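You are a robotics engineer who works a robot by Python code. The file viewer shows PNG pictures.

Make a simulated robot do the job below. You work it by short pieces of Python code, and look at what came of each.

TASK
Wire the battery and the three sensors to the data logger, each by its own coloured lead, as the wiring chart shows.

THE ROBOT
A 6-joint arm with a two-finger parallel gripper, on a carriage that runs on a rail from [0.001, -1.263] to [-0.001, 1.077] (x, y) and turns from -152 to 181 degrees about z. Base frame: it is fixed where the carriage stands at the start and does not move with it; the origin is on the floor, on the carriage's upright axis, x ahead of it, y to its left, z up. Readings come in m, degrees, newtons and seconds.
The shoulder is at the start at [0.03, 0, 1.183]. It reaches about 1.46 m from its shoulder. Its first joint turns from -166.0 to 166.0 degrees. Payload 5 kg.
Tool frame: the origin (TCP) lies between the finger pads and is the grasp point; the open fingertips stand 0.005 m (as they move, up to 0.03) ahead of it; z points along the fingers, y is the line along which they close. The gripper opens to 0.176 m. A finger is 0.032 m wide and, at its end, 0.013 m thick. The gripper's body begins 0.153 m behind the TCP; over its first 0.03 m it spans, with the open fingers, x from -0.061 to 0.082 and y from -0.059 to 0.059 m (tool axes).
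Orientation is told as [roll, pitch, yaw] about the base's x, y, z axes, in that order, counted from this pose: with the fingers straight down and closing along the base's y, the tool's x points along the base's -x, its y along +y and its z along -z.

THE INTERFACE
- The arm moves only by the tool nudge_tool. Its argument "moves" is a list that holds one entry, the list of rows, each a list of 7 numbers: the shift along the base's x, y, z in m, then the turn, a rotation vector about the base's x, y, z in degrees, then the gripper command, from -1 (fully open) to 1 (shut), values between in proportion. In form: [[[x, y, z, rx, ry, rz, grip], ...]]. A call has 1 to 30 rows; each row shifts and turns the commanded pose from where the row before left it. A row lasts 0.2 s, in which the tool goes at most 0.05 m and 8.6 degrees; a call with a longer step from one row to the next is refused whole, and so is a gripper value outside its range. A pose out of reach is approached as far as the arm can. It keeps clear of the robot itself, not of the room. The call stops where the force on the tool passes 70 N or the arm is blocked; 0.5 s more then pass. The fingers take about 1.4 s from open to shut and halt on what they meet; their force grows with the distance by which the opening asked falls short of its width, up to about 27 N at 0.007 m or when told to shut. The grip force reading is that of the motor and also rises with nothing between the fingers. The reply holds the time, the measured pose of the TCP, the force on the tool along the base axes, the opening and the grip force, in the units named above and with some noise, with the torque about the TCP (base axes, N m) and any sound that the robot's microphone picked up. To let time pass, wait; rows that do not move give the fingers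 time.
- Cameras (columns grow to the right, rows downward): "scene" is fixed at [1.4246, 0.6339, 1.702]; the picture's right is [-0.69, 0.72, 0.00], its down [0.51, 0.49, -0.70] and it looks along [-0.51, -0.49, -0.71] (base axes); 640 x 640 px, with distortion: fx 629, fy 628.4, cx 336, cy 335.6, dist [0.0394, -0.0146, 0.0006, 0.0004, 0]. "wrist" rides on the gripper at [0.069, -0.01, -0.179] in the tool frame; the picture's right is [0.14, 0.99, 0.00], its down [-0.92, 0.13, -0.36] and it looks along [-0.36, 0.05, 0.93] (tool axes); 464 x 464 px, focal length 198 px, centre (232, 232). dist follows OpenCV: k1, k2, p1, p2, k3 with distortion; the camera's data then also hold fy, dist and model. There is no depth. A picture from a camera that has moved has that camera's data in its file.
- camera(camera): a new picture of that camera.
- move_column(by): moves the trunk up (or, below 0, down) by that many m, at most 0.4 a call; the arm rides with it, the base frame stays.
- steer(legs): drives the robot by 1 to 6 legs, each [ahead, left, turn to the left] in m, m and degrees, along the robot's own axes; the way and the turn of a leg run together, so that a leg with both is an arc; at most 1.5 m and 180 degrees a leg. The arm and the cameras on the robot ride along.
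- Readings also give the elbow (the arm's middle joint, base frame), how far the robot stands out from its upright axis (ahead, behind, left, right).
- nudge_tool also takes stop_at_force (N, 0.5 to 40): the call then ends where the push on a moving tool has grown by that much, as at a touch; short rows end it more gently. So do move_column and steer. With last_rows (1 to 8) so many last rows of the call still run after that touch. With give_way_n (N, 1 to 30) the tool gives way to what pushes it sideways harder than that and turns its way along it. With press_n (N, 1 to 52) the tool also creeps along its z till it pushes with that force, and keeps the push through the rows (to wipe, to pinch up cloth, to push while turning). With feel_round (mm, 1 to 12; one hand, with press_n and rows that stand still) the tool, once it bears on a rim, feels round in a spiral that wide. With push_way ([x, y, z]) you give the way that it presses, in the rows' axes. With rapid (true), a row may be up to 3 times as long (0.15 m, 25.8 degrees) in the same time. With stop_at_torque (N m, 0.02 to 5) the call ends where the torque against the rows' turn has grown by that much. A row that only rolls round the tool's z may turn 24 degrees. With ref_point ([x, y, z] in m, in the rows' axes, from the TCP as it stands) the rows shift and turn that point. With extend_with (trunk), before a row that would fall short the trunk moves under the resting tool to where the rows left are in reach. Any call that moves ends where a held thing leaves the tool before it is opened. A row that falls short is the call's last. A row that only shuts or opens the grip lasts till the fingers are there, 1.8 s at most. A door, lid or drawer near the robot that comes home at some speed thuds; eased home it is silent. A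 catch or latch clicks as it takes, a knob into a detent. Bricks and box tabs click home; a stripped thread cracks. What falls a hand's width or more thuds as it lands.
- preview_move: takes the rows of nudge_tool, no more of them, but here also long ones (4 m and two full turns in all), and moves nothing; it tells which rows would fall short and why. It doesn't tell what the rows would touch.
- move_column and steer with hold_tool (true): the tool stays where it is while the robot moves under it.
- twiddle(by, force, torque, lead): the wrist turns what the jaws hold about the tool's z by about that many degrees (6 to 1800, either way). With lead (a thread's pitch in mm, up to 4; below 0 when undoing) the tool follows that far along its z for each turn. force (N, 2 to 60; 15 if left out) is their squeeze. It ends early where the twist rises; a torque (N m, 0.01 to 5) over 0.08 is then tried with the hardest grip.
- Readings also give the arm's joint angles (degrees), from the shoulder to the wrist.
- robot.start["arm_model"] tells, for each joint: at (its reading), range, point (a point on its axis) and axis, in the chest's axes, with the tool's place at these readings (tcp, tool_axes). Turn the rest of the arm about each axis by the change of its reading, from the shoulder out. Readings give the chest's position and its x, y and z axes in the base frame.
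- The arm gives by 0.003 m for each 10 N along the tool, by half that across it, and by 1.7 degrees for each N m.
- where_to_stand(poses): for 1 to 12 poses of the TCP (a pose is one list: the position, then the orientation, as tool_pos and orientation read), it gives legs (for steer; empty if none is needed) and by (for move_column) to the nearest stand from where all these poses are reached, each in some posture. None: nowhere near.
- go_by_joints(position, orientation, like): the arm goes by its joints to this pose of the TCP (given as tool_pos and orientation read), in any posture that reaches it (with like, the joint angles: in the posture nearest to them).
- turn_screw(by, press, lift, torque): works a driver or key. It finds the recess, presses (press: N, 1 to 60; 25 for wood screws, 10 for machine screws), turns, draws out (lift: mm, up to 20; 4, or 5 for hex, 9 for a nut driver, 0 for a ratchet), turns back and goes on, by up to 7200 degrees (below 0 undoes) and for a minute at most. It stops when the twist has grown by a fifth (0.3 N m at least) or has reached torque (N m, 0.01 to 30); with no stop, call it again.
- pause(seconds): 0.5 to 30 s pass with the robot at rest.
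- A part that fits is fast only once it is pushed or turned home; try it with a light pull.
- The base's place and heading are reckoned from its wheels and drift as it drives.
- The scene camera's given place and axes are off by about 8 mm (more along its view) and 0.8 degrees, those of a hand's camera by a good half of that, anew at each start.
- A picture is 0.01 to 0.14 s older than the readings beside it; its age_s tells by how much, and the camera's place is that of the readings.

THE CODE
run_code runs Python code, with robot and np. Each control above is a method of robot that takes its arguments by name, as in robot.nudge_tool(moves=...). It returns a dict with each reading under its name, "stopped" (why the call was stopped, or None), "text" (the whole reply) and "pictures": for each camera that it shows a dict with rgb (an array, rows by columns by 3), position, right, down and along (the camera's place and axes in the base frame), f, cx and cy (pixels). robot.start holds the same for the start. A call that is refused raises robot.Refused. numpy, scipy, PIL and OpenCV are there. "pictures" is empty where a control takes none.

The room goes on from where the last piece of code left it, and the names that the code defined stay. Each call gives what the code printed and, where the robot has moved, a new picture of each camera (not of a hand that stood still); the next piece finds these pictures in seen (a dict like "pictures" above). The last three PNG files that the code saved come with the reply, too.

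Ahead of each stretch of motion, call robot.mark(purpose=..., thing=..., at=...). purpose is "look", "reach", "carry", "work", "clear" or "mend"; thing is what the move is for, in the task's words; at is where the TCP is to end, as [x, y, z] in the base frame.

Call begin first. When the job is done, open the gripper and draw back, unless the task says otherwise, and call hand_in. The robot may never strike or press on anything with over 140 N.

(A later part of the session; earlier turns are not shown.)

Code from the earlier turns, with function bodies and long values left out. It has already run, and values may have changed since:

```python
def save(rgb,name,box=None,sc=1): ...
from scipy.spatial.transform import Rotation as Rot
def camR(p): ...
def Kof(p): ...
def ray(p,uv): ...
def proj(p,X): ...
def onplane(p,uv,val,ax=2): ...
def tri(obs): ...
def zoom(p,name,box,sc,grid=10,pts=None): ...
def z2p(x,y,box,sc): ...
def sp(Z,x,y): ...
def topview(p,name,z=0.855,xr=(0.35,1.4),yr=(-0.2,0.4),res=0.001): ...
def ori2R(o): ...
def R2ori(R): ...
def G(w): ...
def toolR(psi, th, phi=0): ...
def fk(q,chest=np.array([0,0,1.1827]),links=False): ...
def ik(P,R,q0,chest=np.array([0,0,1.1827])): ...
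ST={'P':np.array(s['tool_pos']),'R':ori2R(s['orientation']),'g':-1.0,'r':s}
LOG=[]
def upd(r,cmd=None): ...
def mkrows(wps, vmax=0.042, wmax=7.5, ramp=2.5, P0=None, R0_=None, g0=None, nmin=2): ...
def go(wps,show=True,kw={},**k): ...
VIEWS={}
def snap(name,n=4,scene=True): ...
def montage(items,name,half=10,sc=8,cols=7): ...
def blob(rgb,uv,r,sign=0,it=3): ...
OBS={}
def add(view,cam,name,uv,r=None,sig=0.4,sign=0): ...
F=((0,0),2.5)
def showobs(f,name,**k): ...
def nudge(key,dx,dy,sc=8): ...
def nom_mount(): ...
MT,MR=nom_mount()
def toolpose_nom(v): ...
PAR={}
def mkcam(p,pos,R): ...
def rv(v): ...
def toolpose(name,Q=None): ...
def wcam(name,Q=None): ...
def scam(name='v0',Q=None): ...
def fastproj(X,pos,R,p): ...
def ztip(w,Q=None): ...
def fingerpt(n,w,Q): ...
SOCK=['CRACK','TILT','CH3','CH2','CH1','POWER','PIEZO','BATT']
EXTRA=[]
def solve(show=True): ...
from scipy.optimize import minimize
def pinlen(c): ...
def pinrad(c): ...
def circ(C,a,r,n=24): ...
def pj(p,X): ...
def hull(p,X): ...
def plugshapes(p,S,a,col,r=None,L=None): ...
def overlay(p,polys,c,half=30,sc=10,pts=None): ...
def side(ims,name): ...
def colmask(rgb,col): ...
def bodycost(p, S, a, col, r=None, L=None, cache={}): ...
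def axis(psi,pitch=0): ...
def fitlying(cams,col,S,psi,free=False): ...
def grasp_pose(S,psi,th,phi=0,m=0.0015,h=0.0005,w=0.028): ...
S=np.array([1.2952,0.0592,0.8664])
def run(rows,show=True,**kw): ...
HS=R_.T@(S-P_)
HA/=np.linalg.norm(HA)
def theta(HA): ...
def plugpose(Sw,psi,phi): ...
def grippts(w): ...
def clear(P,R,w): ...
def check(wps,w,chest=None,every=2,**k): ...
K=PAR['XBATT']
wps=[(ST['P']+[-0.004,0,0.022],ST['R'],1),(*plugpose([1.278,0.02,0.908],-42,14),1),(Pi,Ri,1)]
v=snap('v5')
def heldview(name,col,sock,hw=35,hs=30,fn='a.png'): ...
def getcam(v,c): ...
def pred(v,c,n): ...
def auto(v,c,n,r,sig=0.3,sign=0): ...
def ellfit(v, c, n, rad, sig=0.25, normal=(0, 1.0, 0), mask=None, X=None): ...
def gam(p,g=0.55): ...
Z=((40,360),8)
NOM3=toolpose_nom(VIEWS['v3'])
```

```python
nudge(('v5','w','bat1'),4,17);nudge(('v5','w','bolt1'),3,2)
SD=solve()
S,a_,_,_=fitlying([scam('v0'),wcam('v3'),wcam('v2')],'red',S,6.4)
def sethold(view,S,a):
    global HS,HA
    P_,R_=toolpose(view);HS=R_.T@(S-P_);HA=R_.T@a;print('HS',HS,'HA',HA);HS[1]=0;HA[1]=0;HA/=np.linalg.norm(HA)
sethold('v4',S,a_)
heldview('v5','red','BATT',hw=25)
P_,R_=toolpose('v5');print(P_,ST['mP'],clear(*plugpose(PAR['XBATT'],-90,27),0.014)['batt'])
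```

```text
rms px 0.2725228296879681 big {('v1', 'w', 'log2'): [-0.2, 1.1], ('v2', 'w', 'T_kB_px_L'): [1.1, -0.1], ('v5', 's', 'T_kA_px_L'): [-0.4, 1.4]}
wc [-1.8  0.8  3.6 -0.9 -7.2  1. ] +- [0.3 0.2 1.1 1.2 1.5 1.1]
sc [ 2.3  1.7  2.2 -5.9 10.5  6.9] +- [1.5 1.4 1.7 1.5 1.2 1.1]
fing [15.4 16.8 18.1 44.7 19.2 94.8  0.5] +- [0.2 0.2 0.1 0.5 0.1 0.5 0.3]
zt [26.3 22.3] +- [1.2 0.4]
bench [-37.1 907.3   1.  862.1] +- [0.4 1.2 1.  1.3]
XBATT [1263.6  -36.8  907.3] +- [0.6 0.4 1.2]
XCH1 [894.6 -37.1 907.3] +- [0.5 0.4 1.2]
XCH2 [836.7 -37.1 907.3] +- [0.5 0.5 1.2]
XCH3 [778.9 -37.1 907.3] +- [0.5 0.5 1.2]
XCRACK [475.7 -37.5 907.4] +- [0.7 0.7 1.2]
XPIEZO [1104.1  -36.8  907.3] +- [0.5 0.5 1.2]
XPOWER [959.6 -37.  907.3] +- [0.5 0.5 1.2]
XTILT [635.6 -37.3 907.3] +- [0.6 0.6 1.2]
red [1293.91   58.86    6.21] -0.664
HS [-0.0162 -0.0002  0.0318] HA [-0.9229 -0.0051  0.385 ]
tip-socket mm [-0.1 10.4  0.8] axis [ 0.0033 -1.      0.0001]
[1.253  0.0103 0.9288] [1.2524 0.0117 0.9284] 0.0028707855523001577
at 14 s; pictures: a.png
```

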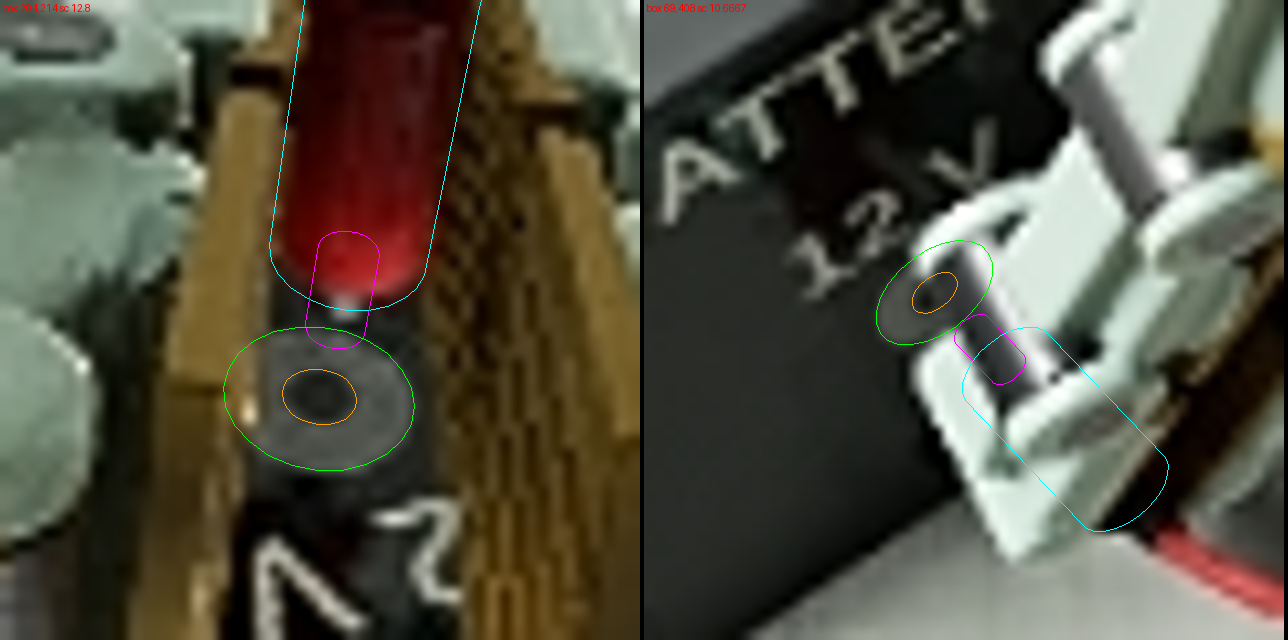

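```python
for n,v in VIEWS.items():
    print(n,(v['R'].T@(v['w']['position']-v['P'])*1000).round(1),Rot.from_matrix(v['R'].T@camR(v['w'])@MR.T).as_rotvec(degrees=True).round(2),((toolpose_nom(v)[0]-v['P'])*1000).round(1),(PAR.get('pose_'+n,np.zeros(6))*1000).round(1))
for L in LOG:
    P_,R_=fk(L['joint angles'],np.array(L['chest position']));print(((P_-L['tool_pos'])*1000).round(1),Rot.from_matrix(R_@ori2R(L['orientation']).T).as_rotvec(degrees=True).round(2))
```

```text
v0 [  69.3   -9.9 -178.6] [ 0.05 -0.05 -0.01] [-0.4  0.7  0.3] [ 0.2  0.1 -0.   0.8 -0.2  0.1]
v1 [  68.5  -12.  -177.7] [ 0.08 -0.03  0.03] [ 0.5 -1.5 -0.5] [-0.3  0.3  0.2  0.1 -0.2  0.6]
v2 [  68.3  -10.5 -178.7] [-0.13  0.08 -0.03] [-0.1  0.8  0.3] [-0.4 -0.2 -0.4 -0.3 -0.1 -0.4]
v3 [  69.4  -11.3 -178.6] [0.01 0.04 0.19] [-0.7 -0.8 -0.1] [ 0.9  0.1  0.8 -0.5  0.3  0.5]
v4 [  69.4  -11.2 -178.6] [0.01 0.05 0.19] [-0.7 -0.7 -0.1] [ 0.5 -0.3  0.1  0.2  0.2 -0. ]
v5 [  67.    -8.9 -177.9] [-0.05  0.07  0.04] [ 1.7 -1.5  1. ] [-1.1  0.1 -0.6  0.4  0.1  0.3]
[ 0.7 -2.1  0.2] [ 0.01 -0.11 -0.03]
[-0.4 -0.1  0. ] [0.04 0.09 0.09]
[ 0.8 -1.6  1.1] [ 0.12 -0.05 -0.1 ]
[ 0.5 -2.1 -0.3] [ 0.11  0.04 -0.18]
[ 0.5 -2.1 -0.2] [ 0.11  0.04 -0.18]
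[ 1.1 -2.6 -0.6] [-0.05 -0.03  0.01]
at 14 s; pictures: none, as the robot has not moved
```

```python
MT=np.array([0.069,-0.0103,-0.1786])
def toolpose_nom(v):
    Rc=camR(v['w'])@MR.T;R=Rot.from_matrix([Rc,v['R']]).mean().as_matrix()
    return 0.4*(v['w']['position']-R@MT)+0.6*v['P'],R
NOM3=toolpose_nom(VIEWS['v3'])
SD=solve()
for n in VIEWS: print(n,(PAR['pose_'+n]*1000).round(1))
S,a_,_,_=fitlying([scam('v0'),wcam('v3'),wcam('v2')],'red',S,6.4);sethold('v4',S,a_)
heldview('v5','red','BATT',hw=25)
```

```text
rms px 0.2654228683431836 big {('v1', 'w', 'log2'): [-0.3, 1.1], ('v2', 'w', 'T_kB_px_L'): [1.1, -0.1], ('v5', 's', 'T_kA_px_L'): [-0.3, 1.4]}
wc [-2.1  0.2  5.2 -1.5 -6.7  1.2] +- [0.3 0.2 1.  1.2 1.5 1.1]
sc [ 2.8  1.6  2.5 -4.6 10.1  7.1] +- [1.4 1.4 1.7 1.5 1.2 1.1]
fing [15.4 16.8 18.1 44.7 19.2 94.9  0.5] +- [0.2 0.2 0.1 0.5 0.1 0.5 0.3]
zt [27.8 22.2] +- [1.1 0.4]
bench [-36.9 905.7   0.8 860.4] +- [0.4 1.1 1.  1.2]
XBATT [1264.3  -36.7  905.7] +- [0.5 0.4 1.1]
XCH1 [895.  -36.9 905.7] +- [0.5 0.4 1.1]
XCH2 [837.  -37.  905.7] +- [0.5 0.5 1.1]
XCH3 [779.  -36.9 905.7] +- [0.5 0.5 1.1]
XCRACK [475.7 -37.3 905.7] +- [0.7 0.7 1.1]
XPIEZO [1104.6  -36.7  905.7] +- [0.5 0.5 1.1]
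XPOWER [960.  -36.8 905.7] +- [0.5 0.5 1.1]
XTILT [635.7 -37.1 905.7] +- [0.6 0.6 1.1]
v0 [ 0.   0.3  0.   1.  -0.4  0.3]
v1 [-0.  -0.2  0.3 -0.2 -0.1  0.2]
v2 [-0.5  0.4 -0.5 -0.1 -0.  -0. ]
v3 [ 0.3 -0.3  0.4 -0.2  0.2  0.2]
v4 [ 0.2 -0.3  0.2  0.2  0.1 -0.1]
v5 [-0.1  0.1 -0.4  0.4 -0.   0.5]
red [1294.61   58.97    6.28] -0.664
HS [-0.0158 -0.0005  0.0336] HA [-0.9227 -0.0054  0.3855]
tip-socket mm [-0.1 10.7  0.3] axis [ 0.0036 -1.      0.0002]
at 14 s; pictures: a.png
```

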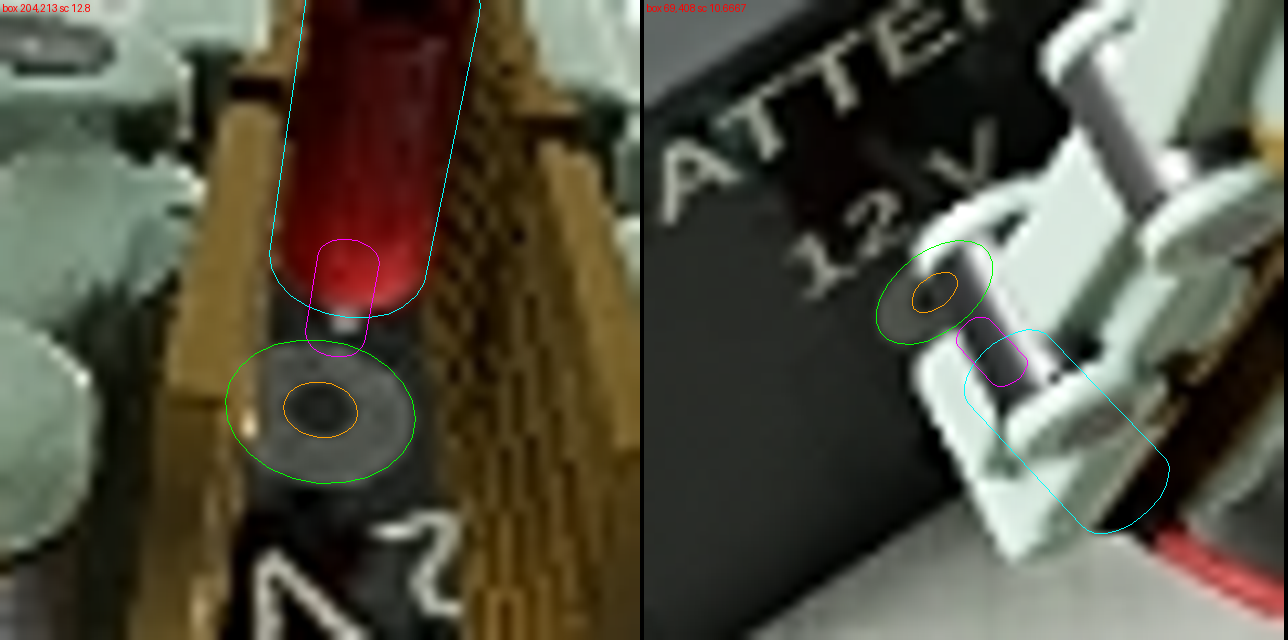

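```python
robot.mark(purpose='work',thing='red plug into the battery socket',at=(ST['P']+[0,-0.0202,0]).tolist())
Pref=ST['mP'].copy()
rows=[[0.00003,-0.003,-0.0001,0,0,0,1]]*3+[[0,-0.001,0,0,0,0,1]]*14
r=run(rows,stop_at_force=10);print('went',(ST['mP']-Pref)*1000)
v=snap('v6');heldview('v6','red','BATT',hw=25)
```

```text
time: 18.1 | tool_pos: [1.253, -0.0061, 0.9289] | orientation: [28.2, -19.8, -100.4] | ft_force: [-1.7, 3.0, 1.4] | ft_torque: [0.0, 0.2, -0.14] | grip_width: 0.0138 | grasp_force: 26.9 | joint angles: [-6.4, 73.6, 0.0, 36.4, -32.9, 51.2, 118.5] | stopped in row 17: the force on the tool changed by as much as was asked; the commanded pose now lies on the row's line, as far along as the tool got
   cmd [ 1.2538 -0.0061  0.9276] err mm [-0.8  0.   1.3] deg [0.39 0.6  0.09]
went [  0.6 -17.8   0.5]
tip-socket mm [ 0.5 -6.   0.8] axis [ 0.0003 -1.     -0.0067]
at 18 s; pictures: scene, wrist, a.png
```

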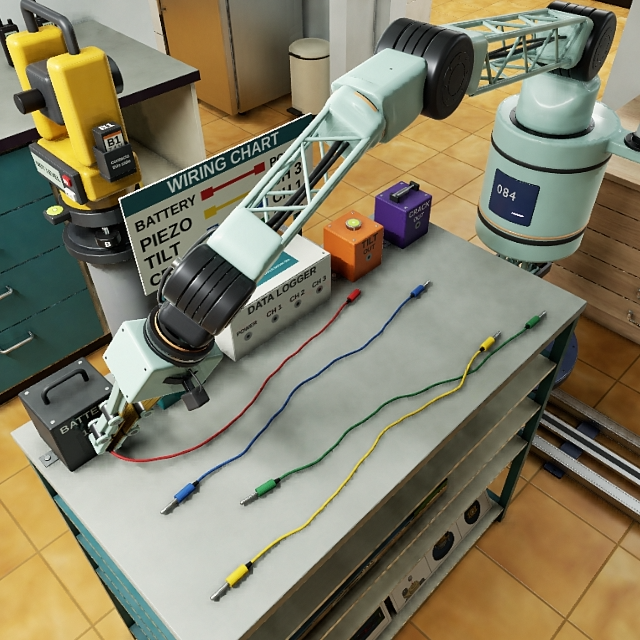

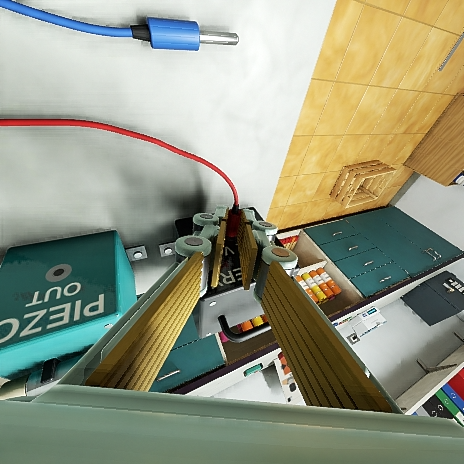

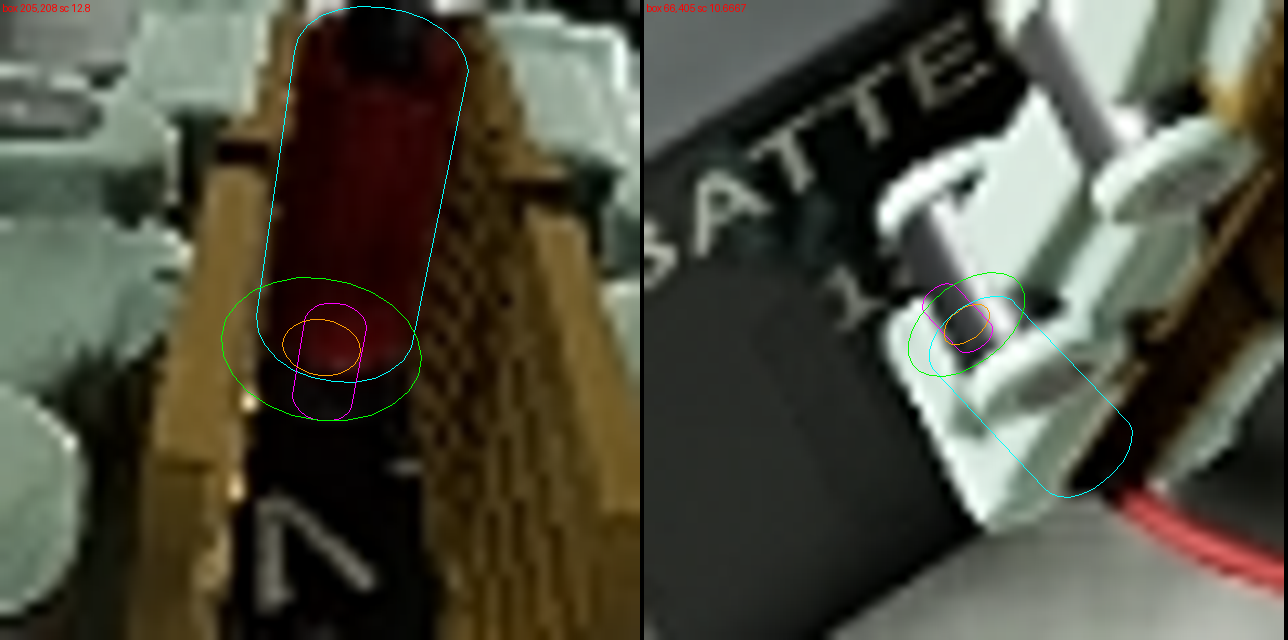

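```python
for i in range(5):
    r=run([[0,-0.00075,0,0,0,0,1]]*2+[[0,0,0,0,0,0,1]]*2,show=False)
    print(((ST['P']-Pref)*1000).round(1),((ST['mP']-Pref)*1000).round(1),r.get('mean force'),r['ft_torque'],r['orientation'],[l for l in r['text'].split('\n') if 'sound' in l or 'click' in l or 'stop' in l])
    if r['mean force'][1]>17: break
print(r['text'])
v=snap('v7');heldview('v7','red','BATT',hw=25)
side([overlay(gam(VIEWS[n]['w'],0.45),[],(232,228),26,8) for n in('v5','v6','v7')],'b.png')
```

```text
[  1.4 -19.3  -0.8] [  0.4 -17.9   0.5] [-1.08, 5.7, -3.43] [0.22, 0.11, 0.05] [28.8, -19.9, -100.5] []
[  1.4 -20.8  -0.8] [  0.4 -17.9   0.4] [-2.2, 7.72, -0.81] [0.19, 0.03, 0.0] [28.8, -20.0, -100.5] []
[  1.4 -22.3  -0.8] [  0.5 -18.2   0.4] [-2.66, 10.03, 0.19] [0.29, 0.13, 0.05] [28.9, -19.9, -100.4] []
[  1.4 -23.8  -0.8] [  0.5 -19.3  -0.1] [-2.24, 9.69, -0.08] [0.26, 0.06, -0.01] [28.9, -19.9, -100.4] []
[  1.4 -25.3  -0.8] [  1.  -21.9  -0.1] [-0.62, 8.66, -2.01] [0.26, 0.05, 0.1] [28.9, -19.8, -100.3] []
time: 22.6
tool_pos: [1.2534, -0.0102, 0.9283]
orientation: [28.9, -19.8, -100.3]
ft_force: [0.1, 9.1, -2.1]
mean force: [-0.62, 8.66, -2.01]
ft_torque: [0.26, 0.05, 0.1]
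grip_width: 0.0138
grasp_force: 26.7
joint angles: [-6.1, 73.0, 0.0, 38.1, -33.7, 49.6, 119.3]
elbow: [0.6617, 0.0665, 1.3301]
joints allow a turn about the tool's z of: [50.0, -290.0]
trunk travel left (down, up): [-0.15, 0.2]
robot x, y, heading: [0.0027, 0.0004, 0.2]
stands out: [1.285, 0.247, 1.307, 1.493]
chest position: [0.0002, -0.0009, 1.1827]
chest axes: [[1.0, 0.0001, 0.0], [-0.0001, 1.0, -0.0003], [0.0, 0.0003, 1.0]]
tip-socket mm [  0.8 -10.5   0.3] axis [ 0.0064 -1.     -0.0055]
at 23 s; pictures: scene, wrist, a.png, b.png
```

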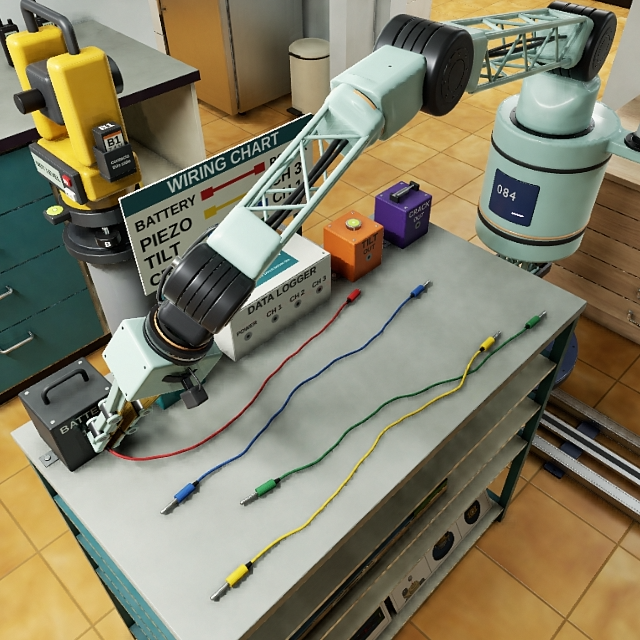

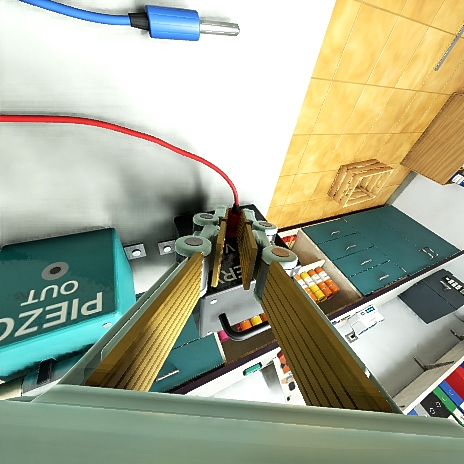

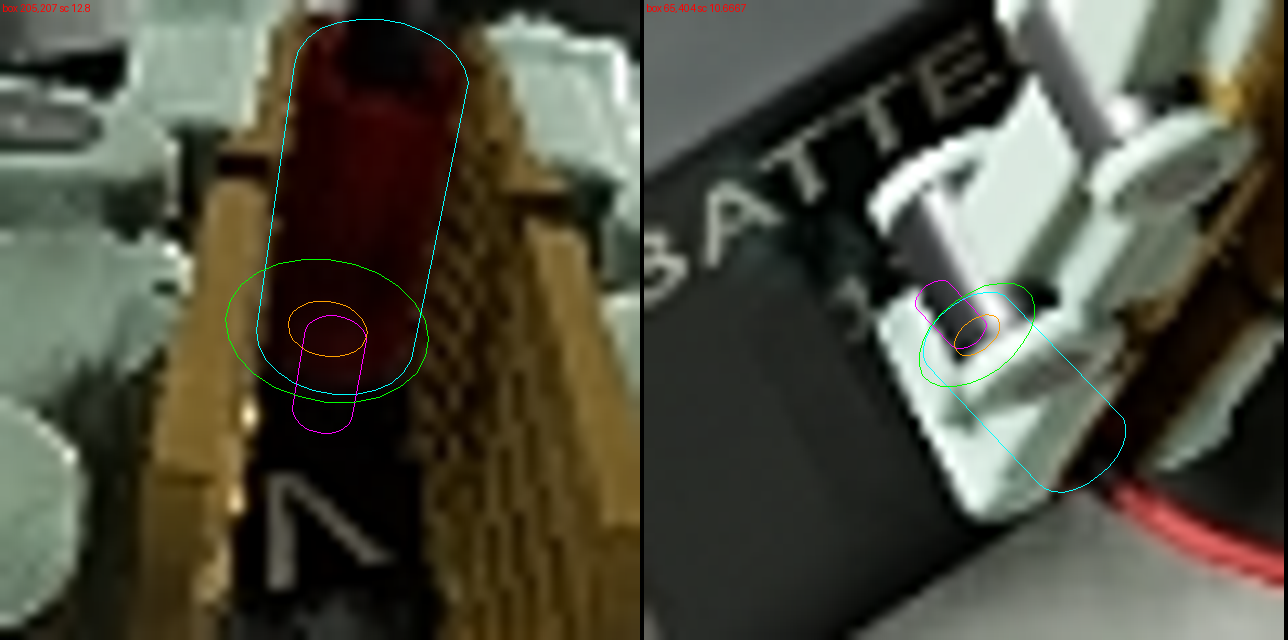

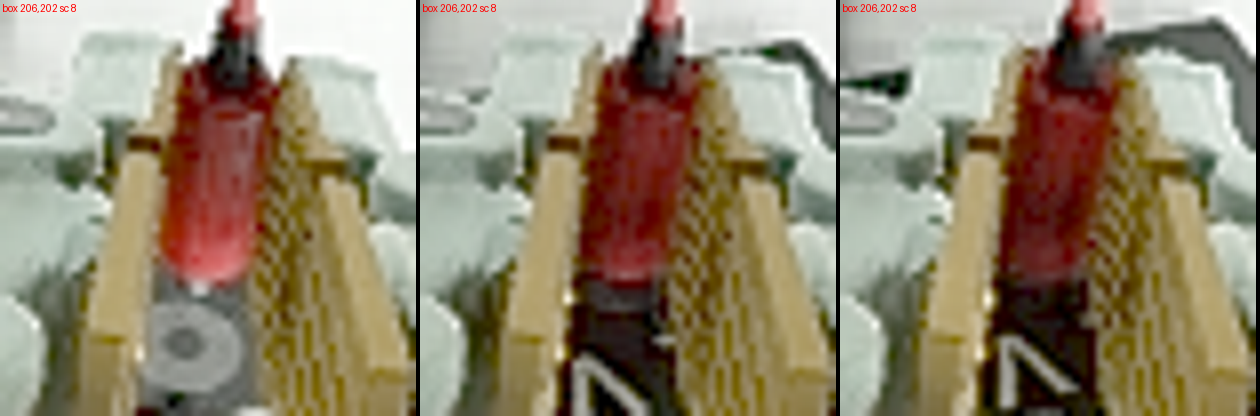

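```python
def info(r): return [l for l in r['text'].split('\n') if any(w in l for w in('sound','click','stop','hear','thud','left the'))]
for i in range(3):
    r=run([[0,-0.001,0,0,0,0,1]]*2+[[0,0,0,0,0,0,1]]*2,show=False)
    print(((ST['P']-Pref)*1000).round(1),((ST['mP']-Pref)*1000).round(1),r.get('mean force'),r['ft_torque'],r['orientation'],info(r))
    if r['mean force'][1]>16: break
v=snap('v8')
side([overlay(gam(VIEWS[n]['w'],0.45),[],(232,228),26,8) for n in('v6','v7','v8')],'b.png')
```

```text
[  1.4 -27.3  -0.8] [  0.9 -22.   -0.1] [-0.85, 11.55, -1.49] [0.29, 0.04, 0.13] [28.8, -19.9, -100.3] []
[  1.4 -29.3  -0.8] [  0.9 -22.1  -0.2] [-0.11, 14.81, -0.72] [0.34, 0.01, 0.2] [28.9, -19.7, -100.3] []
[  1.4 -31.3  -0.8] [  1.  -22.3  -0.1] [-1.84, 19.86, -2.79] [0.5, 0.07, 0.21] [28.6, -19.4, -100.1] []
at 25 s; pictures: scene, wrist, b.png
```

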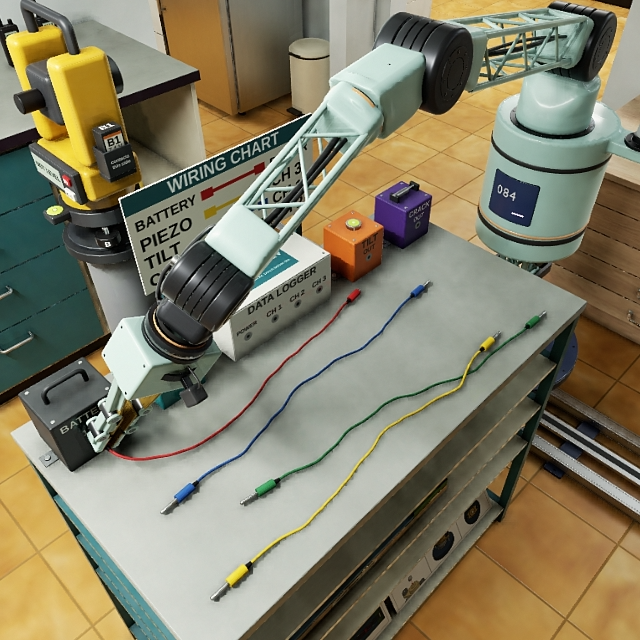

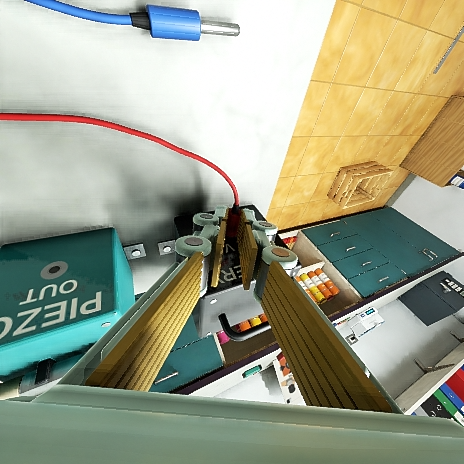

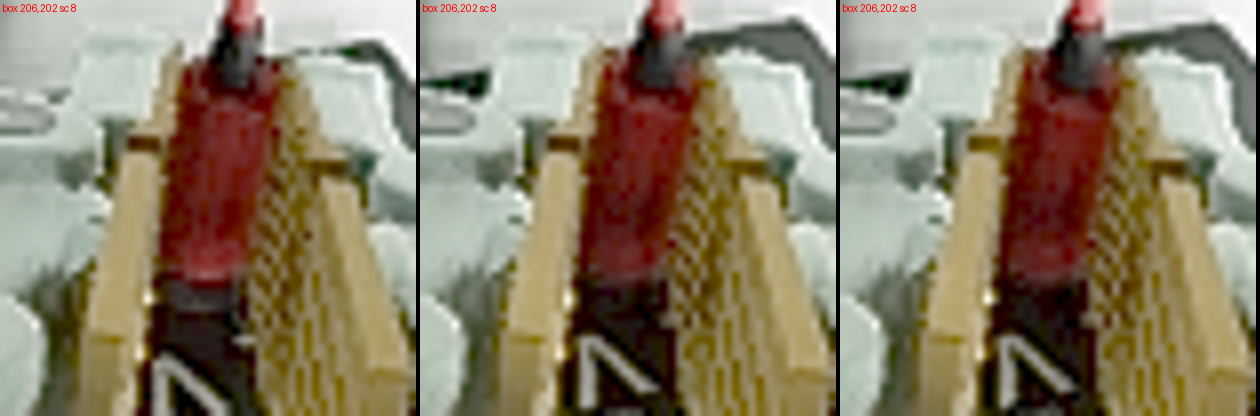

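```python
r=run([[0,0.003,0,0,0,0,1]]*3+[[0,0.0015,0,0,0,0,1]]+[[0,0,0,0,0,0,1]]*3,show=False)
print(((ST['P']-Pref)*1000).round(1),((ST['mP']-Pref)*1000).round(1),r.get('mean force'),r['ft_torque'],r['orientation'],info(r))
v=snap('v9')
topview(scam('v9'),'a.png',z=0.865,res=0.0008)
Sx,ax_,_,_=fitlying([scam('v9')],'red',onplane(scam('v9'),(358,291),0.867),-174)
side([overlay(scam('v9'),plugshapes(scam('v9'),Sx,ax_,'red'),pj(scam('v9'),Sx)[0],30,10)],'b.png')
```

```text
[  1.4 -20.8  -0.8] [  1.1 -22.   -0.5] [-0.22, 2.74, -1.55] [0.07, 0.05, 0.04] [28.8, -20.2, -100.5] []
red [ 696.96   -9.47 -169.73] -0.7
at 27 s; pictures: scene, wrist, a.png, b.png
```

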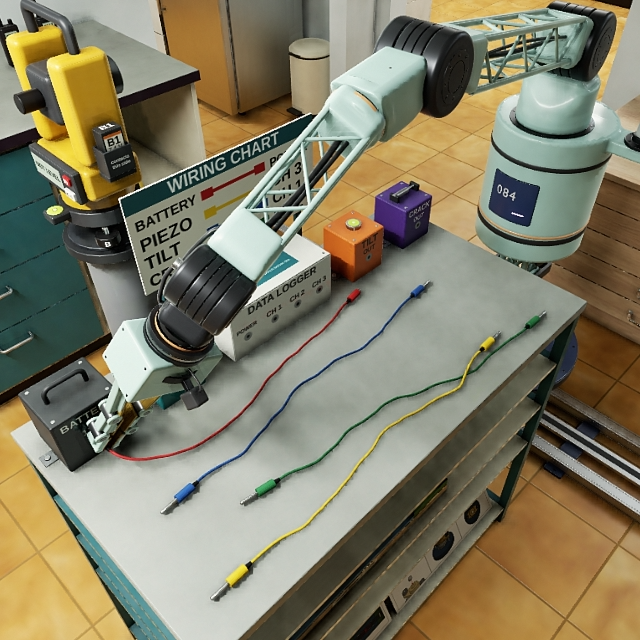

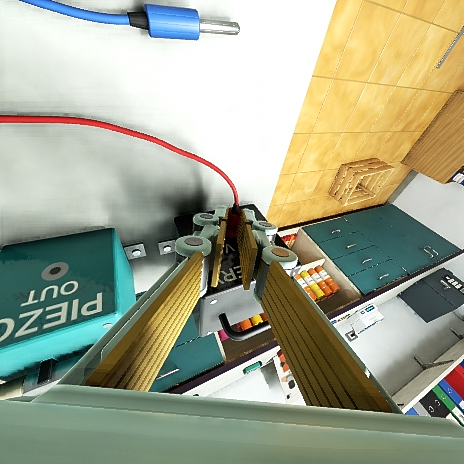

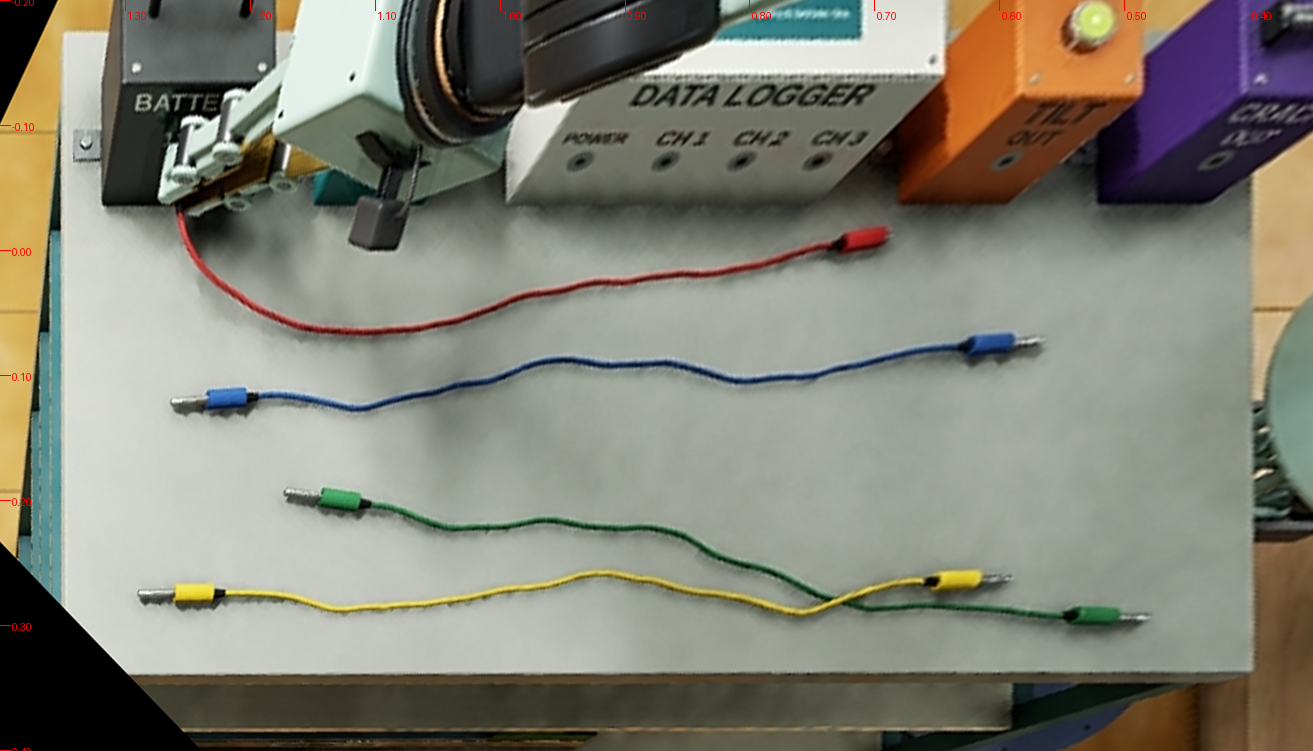

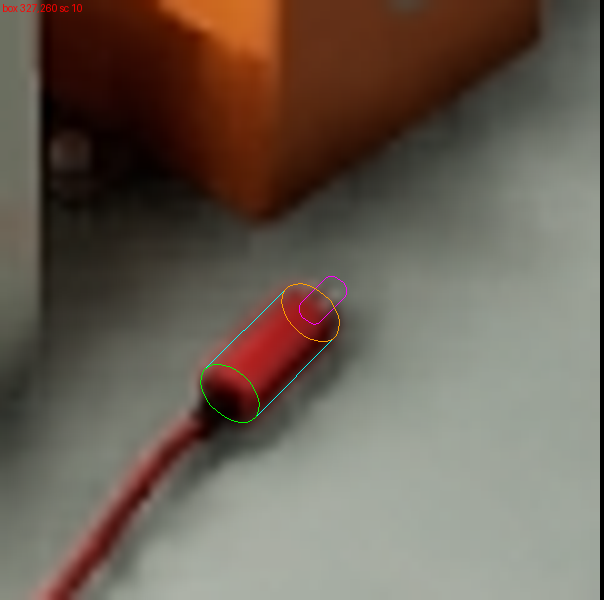

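```python
r=run([[0,0.0015,0,0,0,0,1]]*2+[[0,0,0,0,0,0,1]]*3,show=False)
print(((ST['P']-Pref)*1000).round(1),((ST['mP']-Pref)*1000).round(1),r.get('mean force'),r['ft_torque'],r['orientation'],info(r))
def grasp_pose(S,psi,th,phi=0,m=0.0015,h=0.0005,w=0.028):
    R=toolR(psi,th,phi);a=axis(psi);t=np.radians(th);R00=toolR(psi,th,0)
    tipc=np.array(S)-a*(m+0.016*np.cos(t));tipc[2]=S[2]
    P=S+R@(R00.T@(tipc-S))-ztip(w)*R[:,2]
    c=np.array([[sx*0.016,sy*(w/2+0.013),ztip(w)] for sx in(1,-1) for sy in(1,-1)]);up=Rot.from_rotvec(a*np.radians(phi)).apply([0,0,1.])
    low=(P+c@R.T)[:,2].min();return P+up*(PAR['bench'][3]+h-low)/up[2],R
for th in (0,3,6,10):
    for phi in (0,4,7,10):
        P_,R_=grasp_pose(Sx,-169.7,th,phi,m=0.004,w=0.022);c=clear(P_,R_,0.022);hs=R_.T@(Sx-P_)
        print(th,phi,R_[:,2].round(2),{k:round(c[k]*1000,1) for k in('tilt','logger','chart')},'axis behind tip',round((ztip(0.014)-hs[2])*1000,1))
```

```text
[  1.4 -17.8  -0.8] [  0.5 -20.8  -0.7] [0.6, -5.51, 0.36] [-0.12, -0.04, -0.02] [28.9, -20.6, -100.7] []
0 0 [ 0.  0. -1.] {'tilt': np.float64(24.6), 'logger': np.float64(2.7), 'chart': np.float64(67.2)} axis behind tip 6.0
0 4 [ 0.01 -0.07 -1.  ] {'tilt': np.float64(24.4), 'logger': np.float64(3.5), 'chart': np.float64(79.4)} axis behind tip 4.3
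0 7 [ 0.02 -0.12 -0.99] {'tilt': np.float64(23.5), 'logger': np.float64(3.8), 'chart': np.float64(88.8)} axis behind tip 3.1
0 10 [ 0.03 -0.17 -0.98] {'tilt': np.float64(22.7), 'logger': np.float64(4.1), 'chart': np.float64(98.5)} axis behind tip 1.8
3 0 [-0.05 -0.01 -1.  ] {'tilt': np.float64(24.6), 'logger': np.float64(-2.9), 'chart': np.float64(68.9)} axis behind tip 4.1
3 4 [-0.04 -0.08 -1.  ] {'tilt': np.float64(24.6), 'logger': np.float64(-0.2), 'chart': np.float64(81.3)} axis behind tip 2.4
3 7 [-0.03 -0.13 -0.99] {'tilt': np.float64(24.6), 'logger': np.float64(1.5), 'chart': np.float64(91.0)} axis behind tip 1.2
3 10 [-0.02 -0.18 -0.98] {'tilt': np.float64(24.6), 'logger': np.float64(2.4), 'chart': np.float64(100.5)} axis behind tip -0.0
6 0 [-0.1  -0.02 -0.99] {'tilt': np.float64(24.6), 'logger': np.float64(-5.4), 'chart': np.float64(70.6)} axis behind tip 2.2
6 4 [-0.09 -0.09 -0.99] {'tilt': np.float64(24.6), 'logger': np.float64(-2.1), 'chart': np.float64(83.3)} axis behind tip 0.5
6 7 [-0.08 -0.14 -0.99] {'tilt': np.float64(24.6), 'logger': np.float64(-0.3), 'chart': np.float64(93.1)} axis behind tip -0.7
6 10 [-0.07 -0.19 -0.98] {'tilt': np.float64(24.6), 'logger': np.float64(0.8), 'chart': np.float64(101.1)} axis behind tip -1.9
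10 0 [-0.17 -0.03 -0.98] {'tilt': np.float64(24.6), 'logger': np.float64(-5.2), 'chart': np.float64(72.9)} axis behind tip -0.3
10 4 [-0.16 -0.1  -0.98] {'tilt': np.float64(24.6), 'logger': np.float64(-2.7), 'chart': np.float64(85.8)} axis behind tip -1.9
10 7 [-0.15 -0.15 -0.98] {'tilt': np.float64(24.6), 'logger': np.float64(-1.3), 'chart': np.float64(95.8)} axis behind tip -3.2
10 10 [-0.14 -0.2  -0.97] {'tilt': np.float64(24.6), 'logger': np.float64(-0.5), 'chart': np.float64(101.8)} axis behind tip -4.4
at 28 s; pictures: scene, wrist
```

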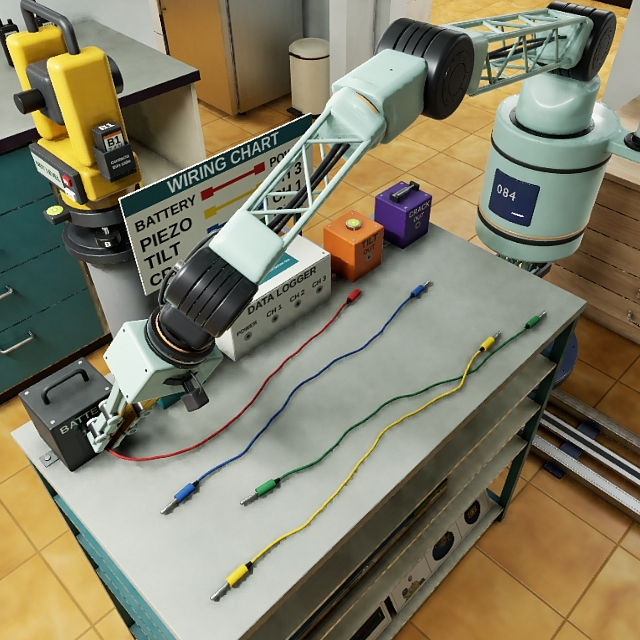

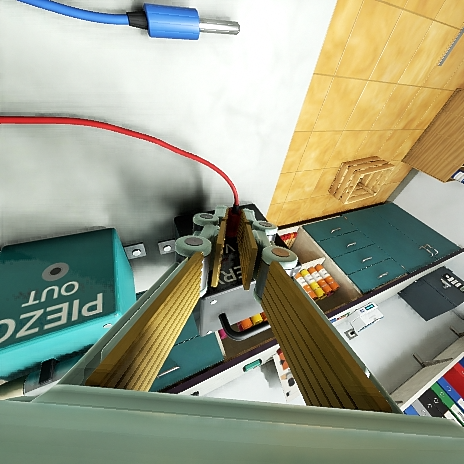

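```python
v=snap('v10',scene=False)
def where(name,feats):
    # tool shift from ring features, for a quick relative reading
    for n in feats: 
        d=ellfit(name,'w',n,[0.0036,0.009]);print(name,n,OBS.pop((name,'w',n))[0].round(2),end='; ')
    print()
for n in('v6','v7','v8','v9','v10'): where(n,['PIEZO'])
r=run([[0,-0.002,0,0,0,0,1]]*4+[[0,-0.001,0,0,0,0,1]]+[[0,0,0,0,0,0,1]]*2,show=False)
print(((ST['P']-Pref)*1000).round(1),((ST['mP']-Pref)*1000).round(1),r.get('mean force'),r['ft_torque'],r['orientation'],info(r))
v=snap('v11',scene=False);where('v11',['PIEZO'])
```

```text
v6 PIEZO [ 58.42 271.92]; 
v7 PIEZO [ 54.87 270.01]; 
v8 PIEZO [ 54.05 269.19]; 
v9 PIEZO [ 54.89 270.27]; 
v10 PIEZO [ 55.18 270.85]; 
[  1.4 -26.8  -0.8] [  0.3 -21.2  -0.2] [-0.48, 9.07, -1.5] [0.24, 0.03, 0.09] [28.7, -19.8, -100.4] []
v11 PIEZO [ 54.57 269.88];
at 29 s; pictures: scene, wrist
```

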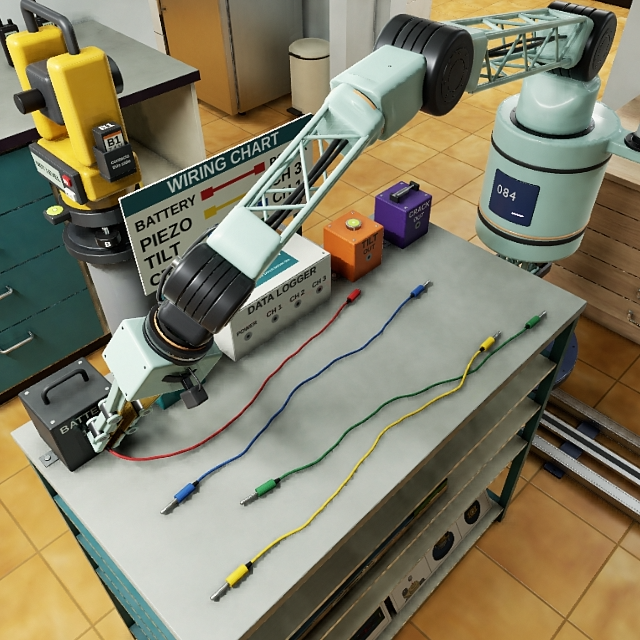

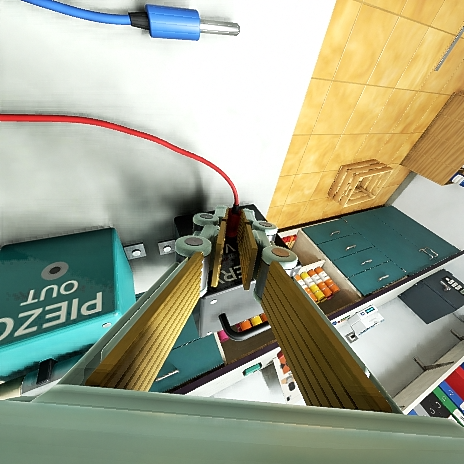

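```python
robot.mark(purpose='clear',thing='red plug in the battery',at=(ST['P']-0.035*ST['R'][:,2]).tolist())
r=run([[0,0.0025,0,0,0,0,1],[0,0.0025,0,0,0,0,1],[0,0,0,0,0,0,G(0.027)]])
SR=Sx.copy()
Pg,Rg=grasp_pose(SR,-175,0,3,m=0.004,w=0.024);print(Pg,clear(Pg,Rg,0.024))
z=ST['R'][:,2]
wps=[(ST['P']-0.03*z,ST['R'],G(0.027)),([1.15,0.07,1.0],toolR(-100,15,18),G(0.027)),([0.92,0.075,1.0],toolR(-130,6,6),G(0.026)),([0.735,0.03,0.975],toolR(-157,0,3),G(0.024))]
rows=check(wps,0.027)
```

```text
time: 30.4 | tool_pos: [1.2539, -0.0113, 0.928] | orientation: [28.9, -20.0, -100.6] | ft_force: [-0.1, 2.3, 0.7] | ft_torque: [0.08, -0.02, 0.04] | grip_width: 0.027 | grasp_force: 0.0 | joint angles: [-6.2, 73.1, 0.0, 37.8, -33.9, 49.9, 119.5]
   cmd [ 1.2538 -0.0101  0.9276] err mm [ 0.1 -1.2  0.4] deg [ 0.07 -0.01  0.13]
[ 0.7168 -0.0066  0.8897] {'crack': np.float64(0.16076216159402126), 'tilt': np.float64(0.021305175787184494), 'logger': np.float64(0.006558132333186917), 'piezo': np.float64(0.2679183635260675), 'batt': np.float64(0.4106942957370511), 'crackT': np.float64(0.15780980816191623), 'tiltT': np.float64(0.049657174637035194), 'piezoT': np.float64(0.26504648550489895), 'battT': np.float64(0.4213992273717634), 'chart': np.float64(0.0794108675507903), 'bench': np.float64(0.0015215065267603078)}
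0 [ 1.254 -0.01   0.928] [ -6.2  73.2  37.8 -34.1  49.8 119.7] 0.0 batt 2 bench 28
2 [1.238 0.004 0.955] [ -7.   69.9  42.  -34.1  49.9 121. ] 0.0 batt 16 bench 56
4 [1.188 0.052 0.991] [ -8.9  65.7  45.  -27.4  56.5 121.5] 0.0 batt 63 bench 93
6 [1.115 0.072 1.   ] [ -9.4  60.   55.  -22.2  57.6 127.3] 0.0 piezo 83 bench 104
8 [1.037 0.074 1.   ] [ -9.1  54.2  67.1 -18.3  55.3 135.8] 0.0 piezo 82 bench 106
10 [0.958 0.075 1.   ] [ -8.4  49.1  78.1 -13.6  52.5 142.5] 0.0 logger 79 bench 108
12 [0.88  0.072 0.998] [ -7.6  43.8  89.9  -9.9  47.1 150.5] 0.0 logger 72 bench 108
14 [0.804 0.054 0.988] [ -6.1  39.1 102.2  -7.9  38.8 159.2] 0.0 logger 49 bench 99
16 [0.744 0.033 0.977] [ -4.1  36.1 111.5  -5.9  31.7 164.8] 0.0 logger 24 bench 88
17 [0.735 0.03  0.975] [ -3.7  35.7 112.9  -5.6  30.6 165.5] 0.0 logger 22 bench 87
at 30 s; pictures: scene, wrist
```

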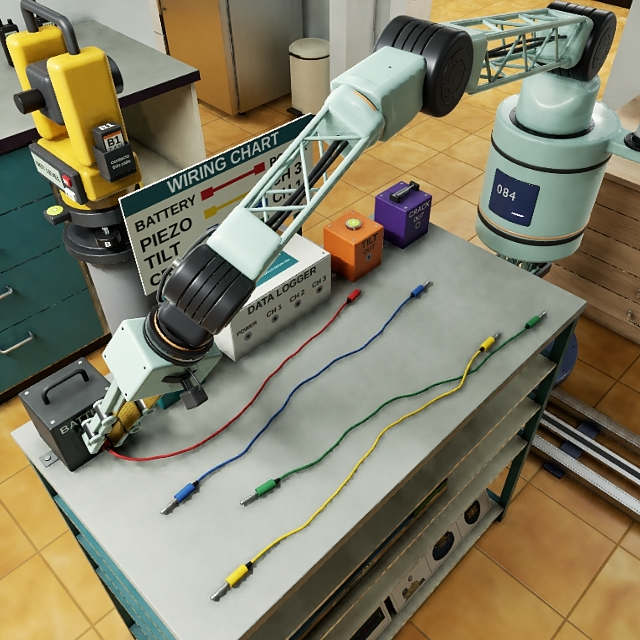

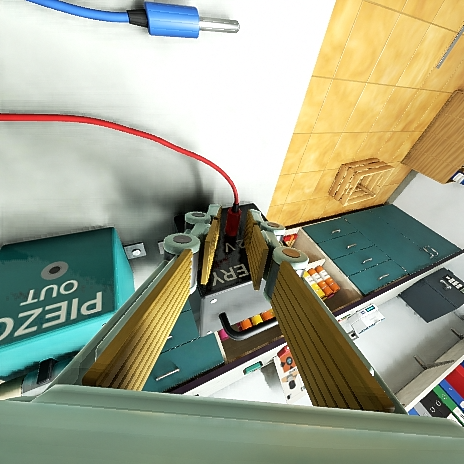

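```python
v=snap('v12')
r=go([(ST['P']-0.03*z+[0,0.003,0],ST['R'],G(0.027)),([1.195,0.05,0.985],toolR(-95,19,23),G(0.027))],vmax=0.03)
v=snap('v13')
def seatview(name,col,sock,fn='a.png',gap=0,hw=25,hs=25,g=0.7):
    K=PAR['X'+sock]+[0,gap,0];a=np.array([0,-1.,0]);ims=[]
    for p,h in ((wcam(name),hw),(scam(name),hs)):
        sh=plugshapes(p,K,a,col);ims.append(overlay(gam(p,g),[sh[0],pj(p,circ(PAR['X'+sock],a,0.009))],pj(p,K-0.012*a)[0],h,320/h))
    side(ims,fn)
seatview('v12','red','BATT','a.png');seatview('v13','red','BATT','b.png')
```

```text
time: 32.0 | tool_pos: [1.1945, 0.0512, 0.9861] | orientation: [24.4, -17.8, -102.7] | ft_force: [-1.0, -0.7, -0.1] | ft_torque: [-0.04, -0.02, 0.02] | grip_width: 0.027 | grasp_force: 0.2 | joint angles: [-9.3, 65.8, 0.0, 46.0, -30.4, 54.5, 123.1]
   cmd [1.195 0.05  0.985] err mm [-0.5  1.2  1.1] deg [-0.4  -0.13  0.03]
at 32 s; pictures: scene, wrist, a.png, b.png
```

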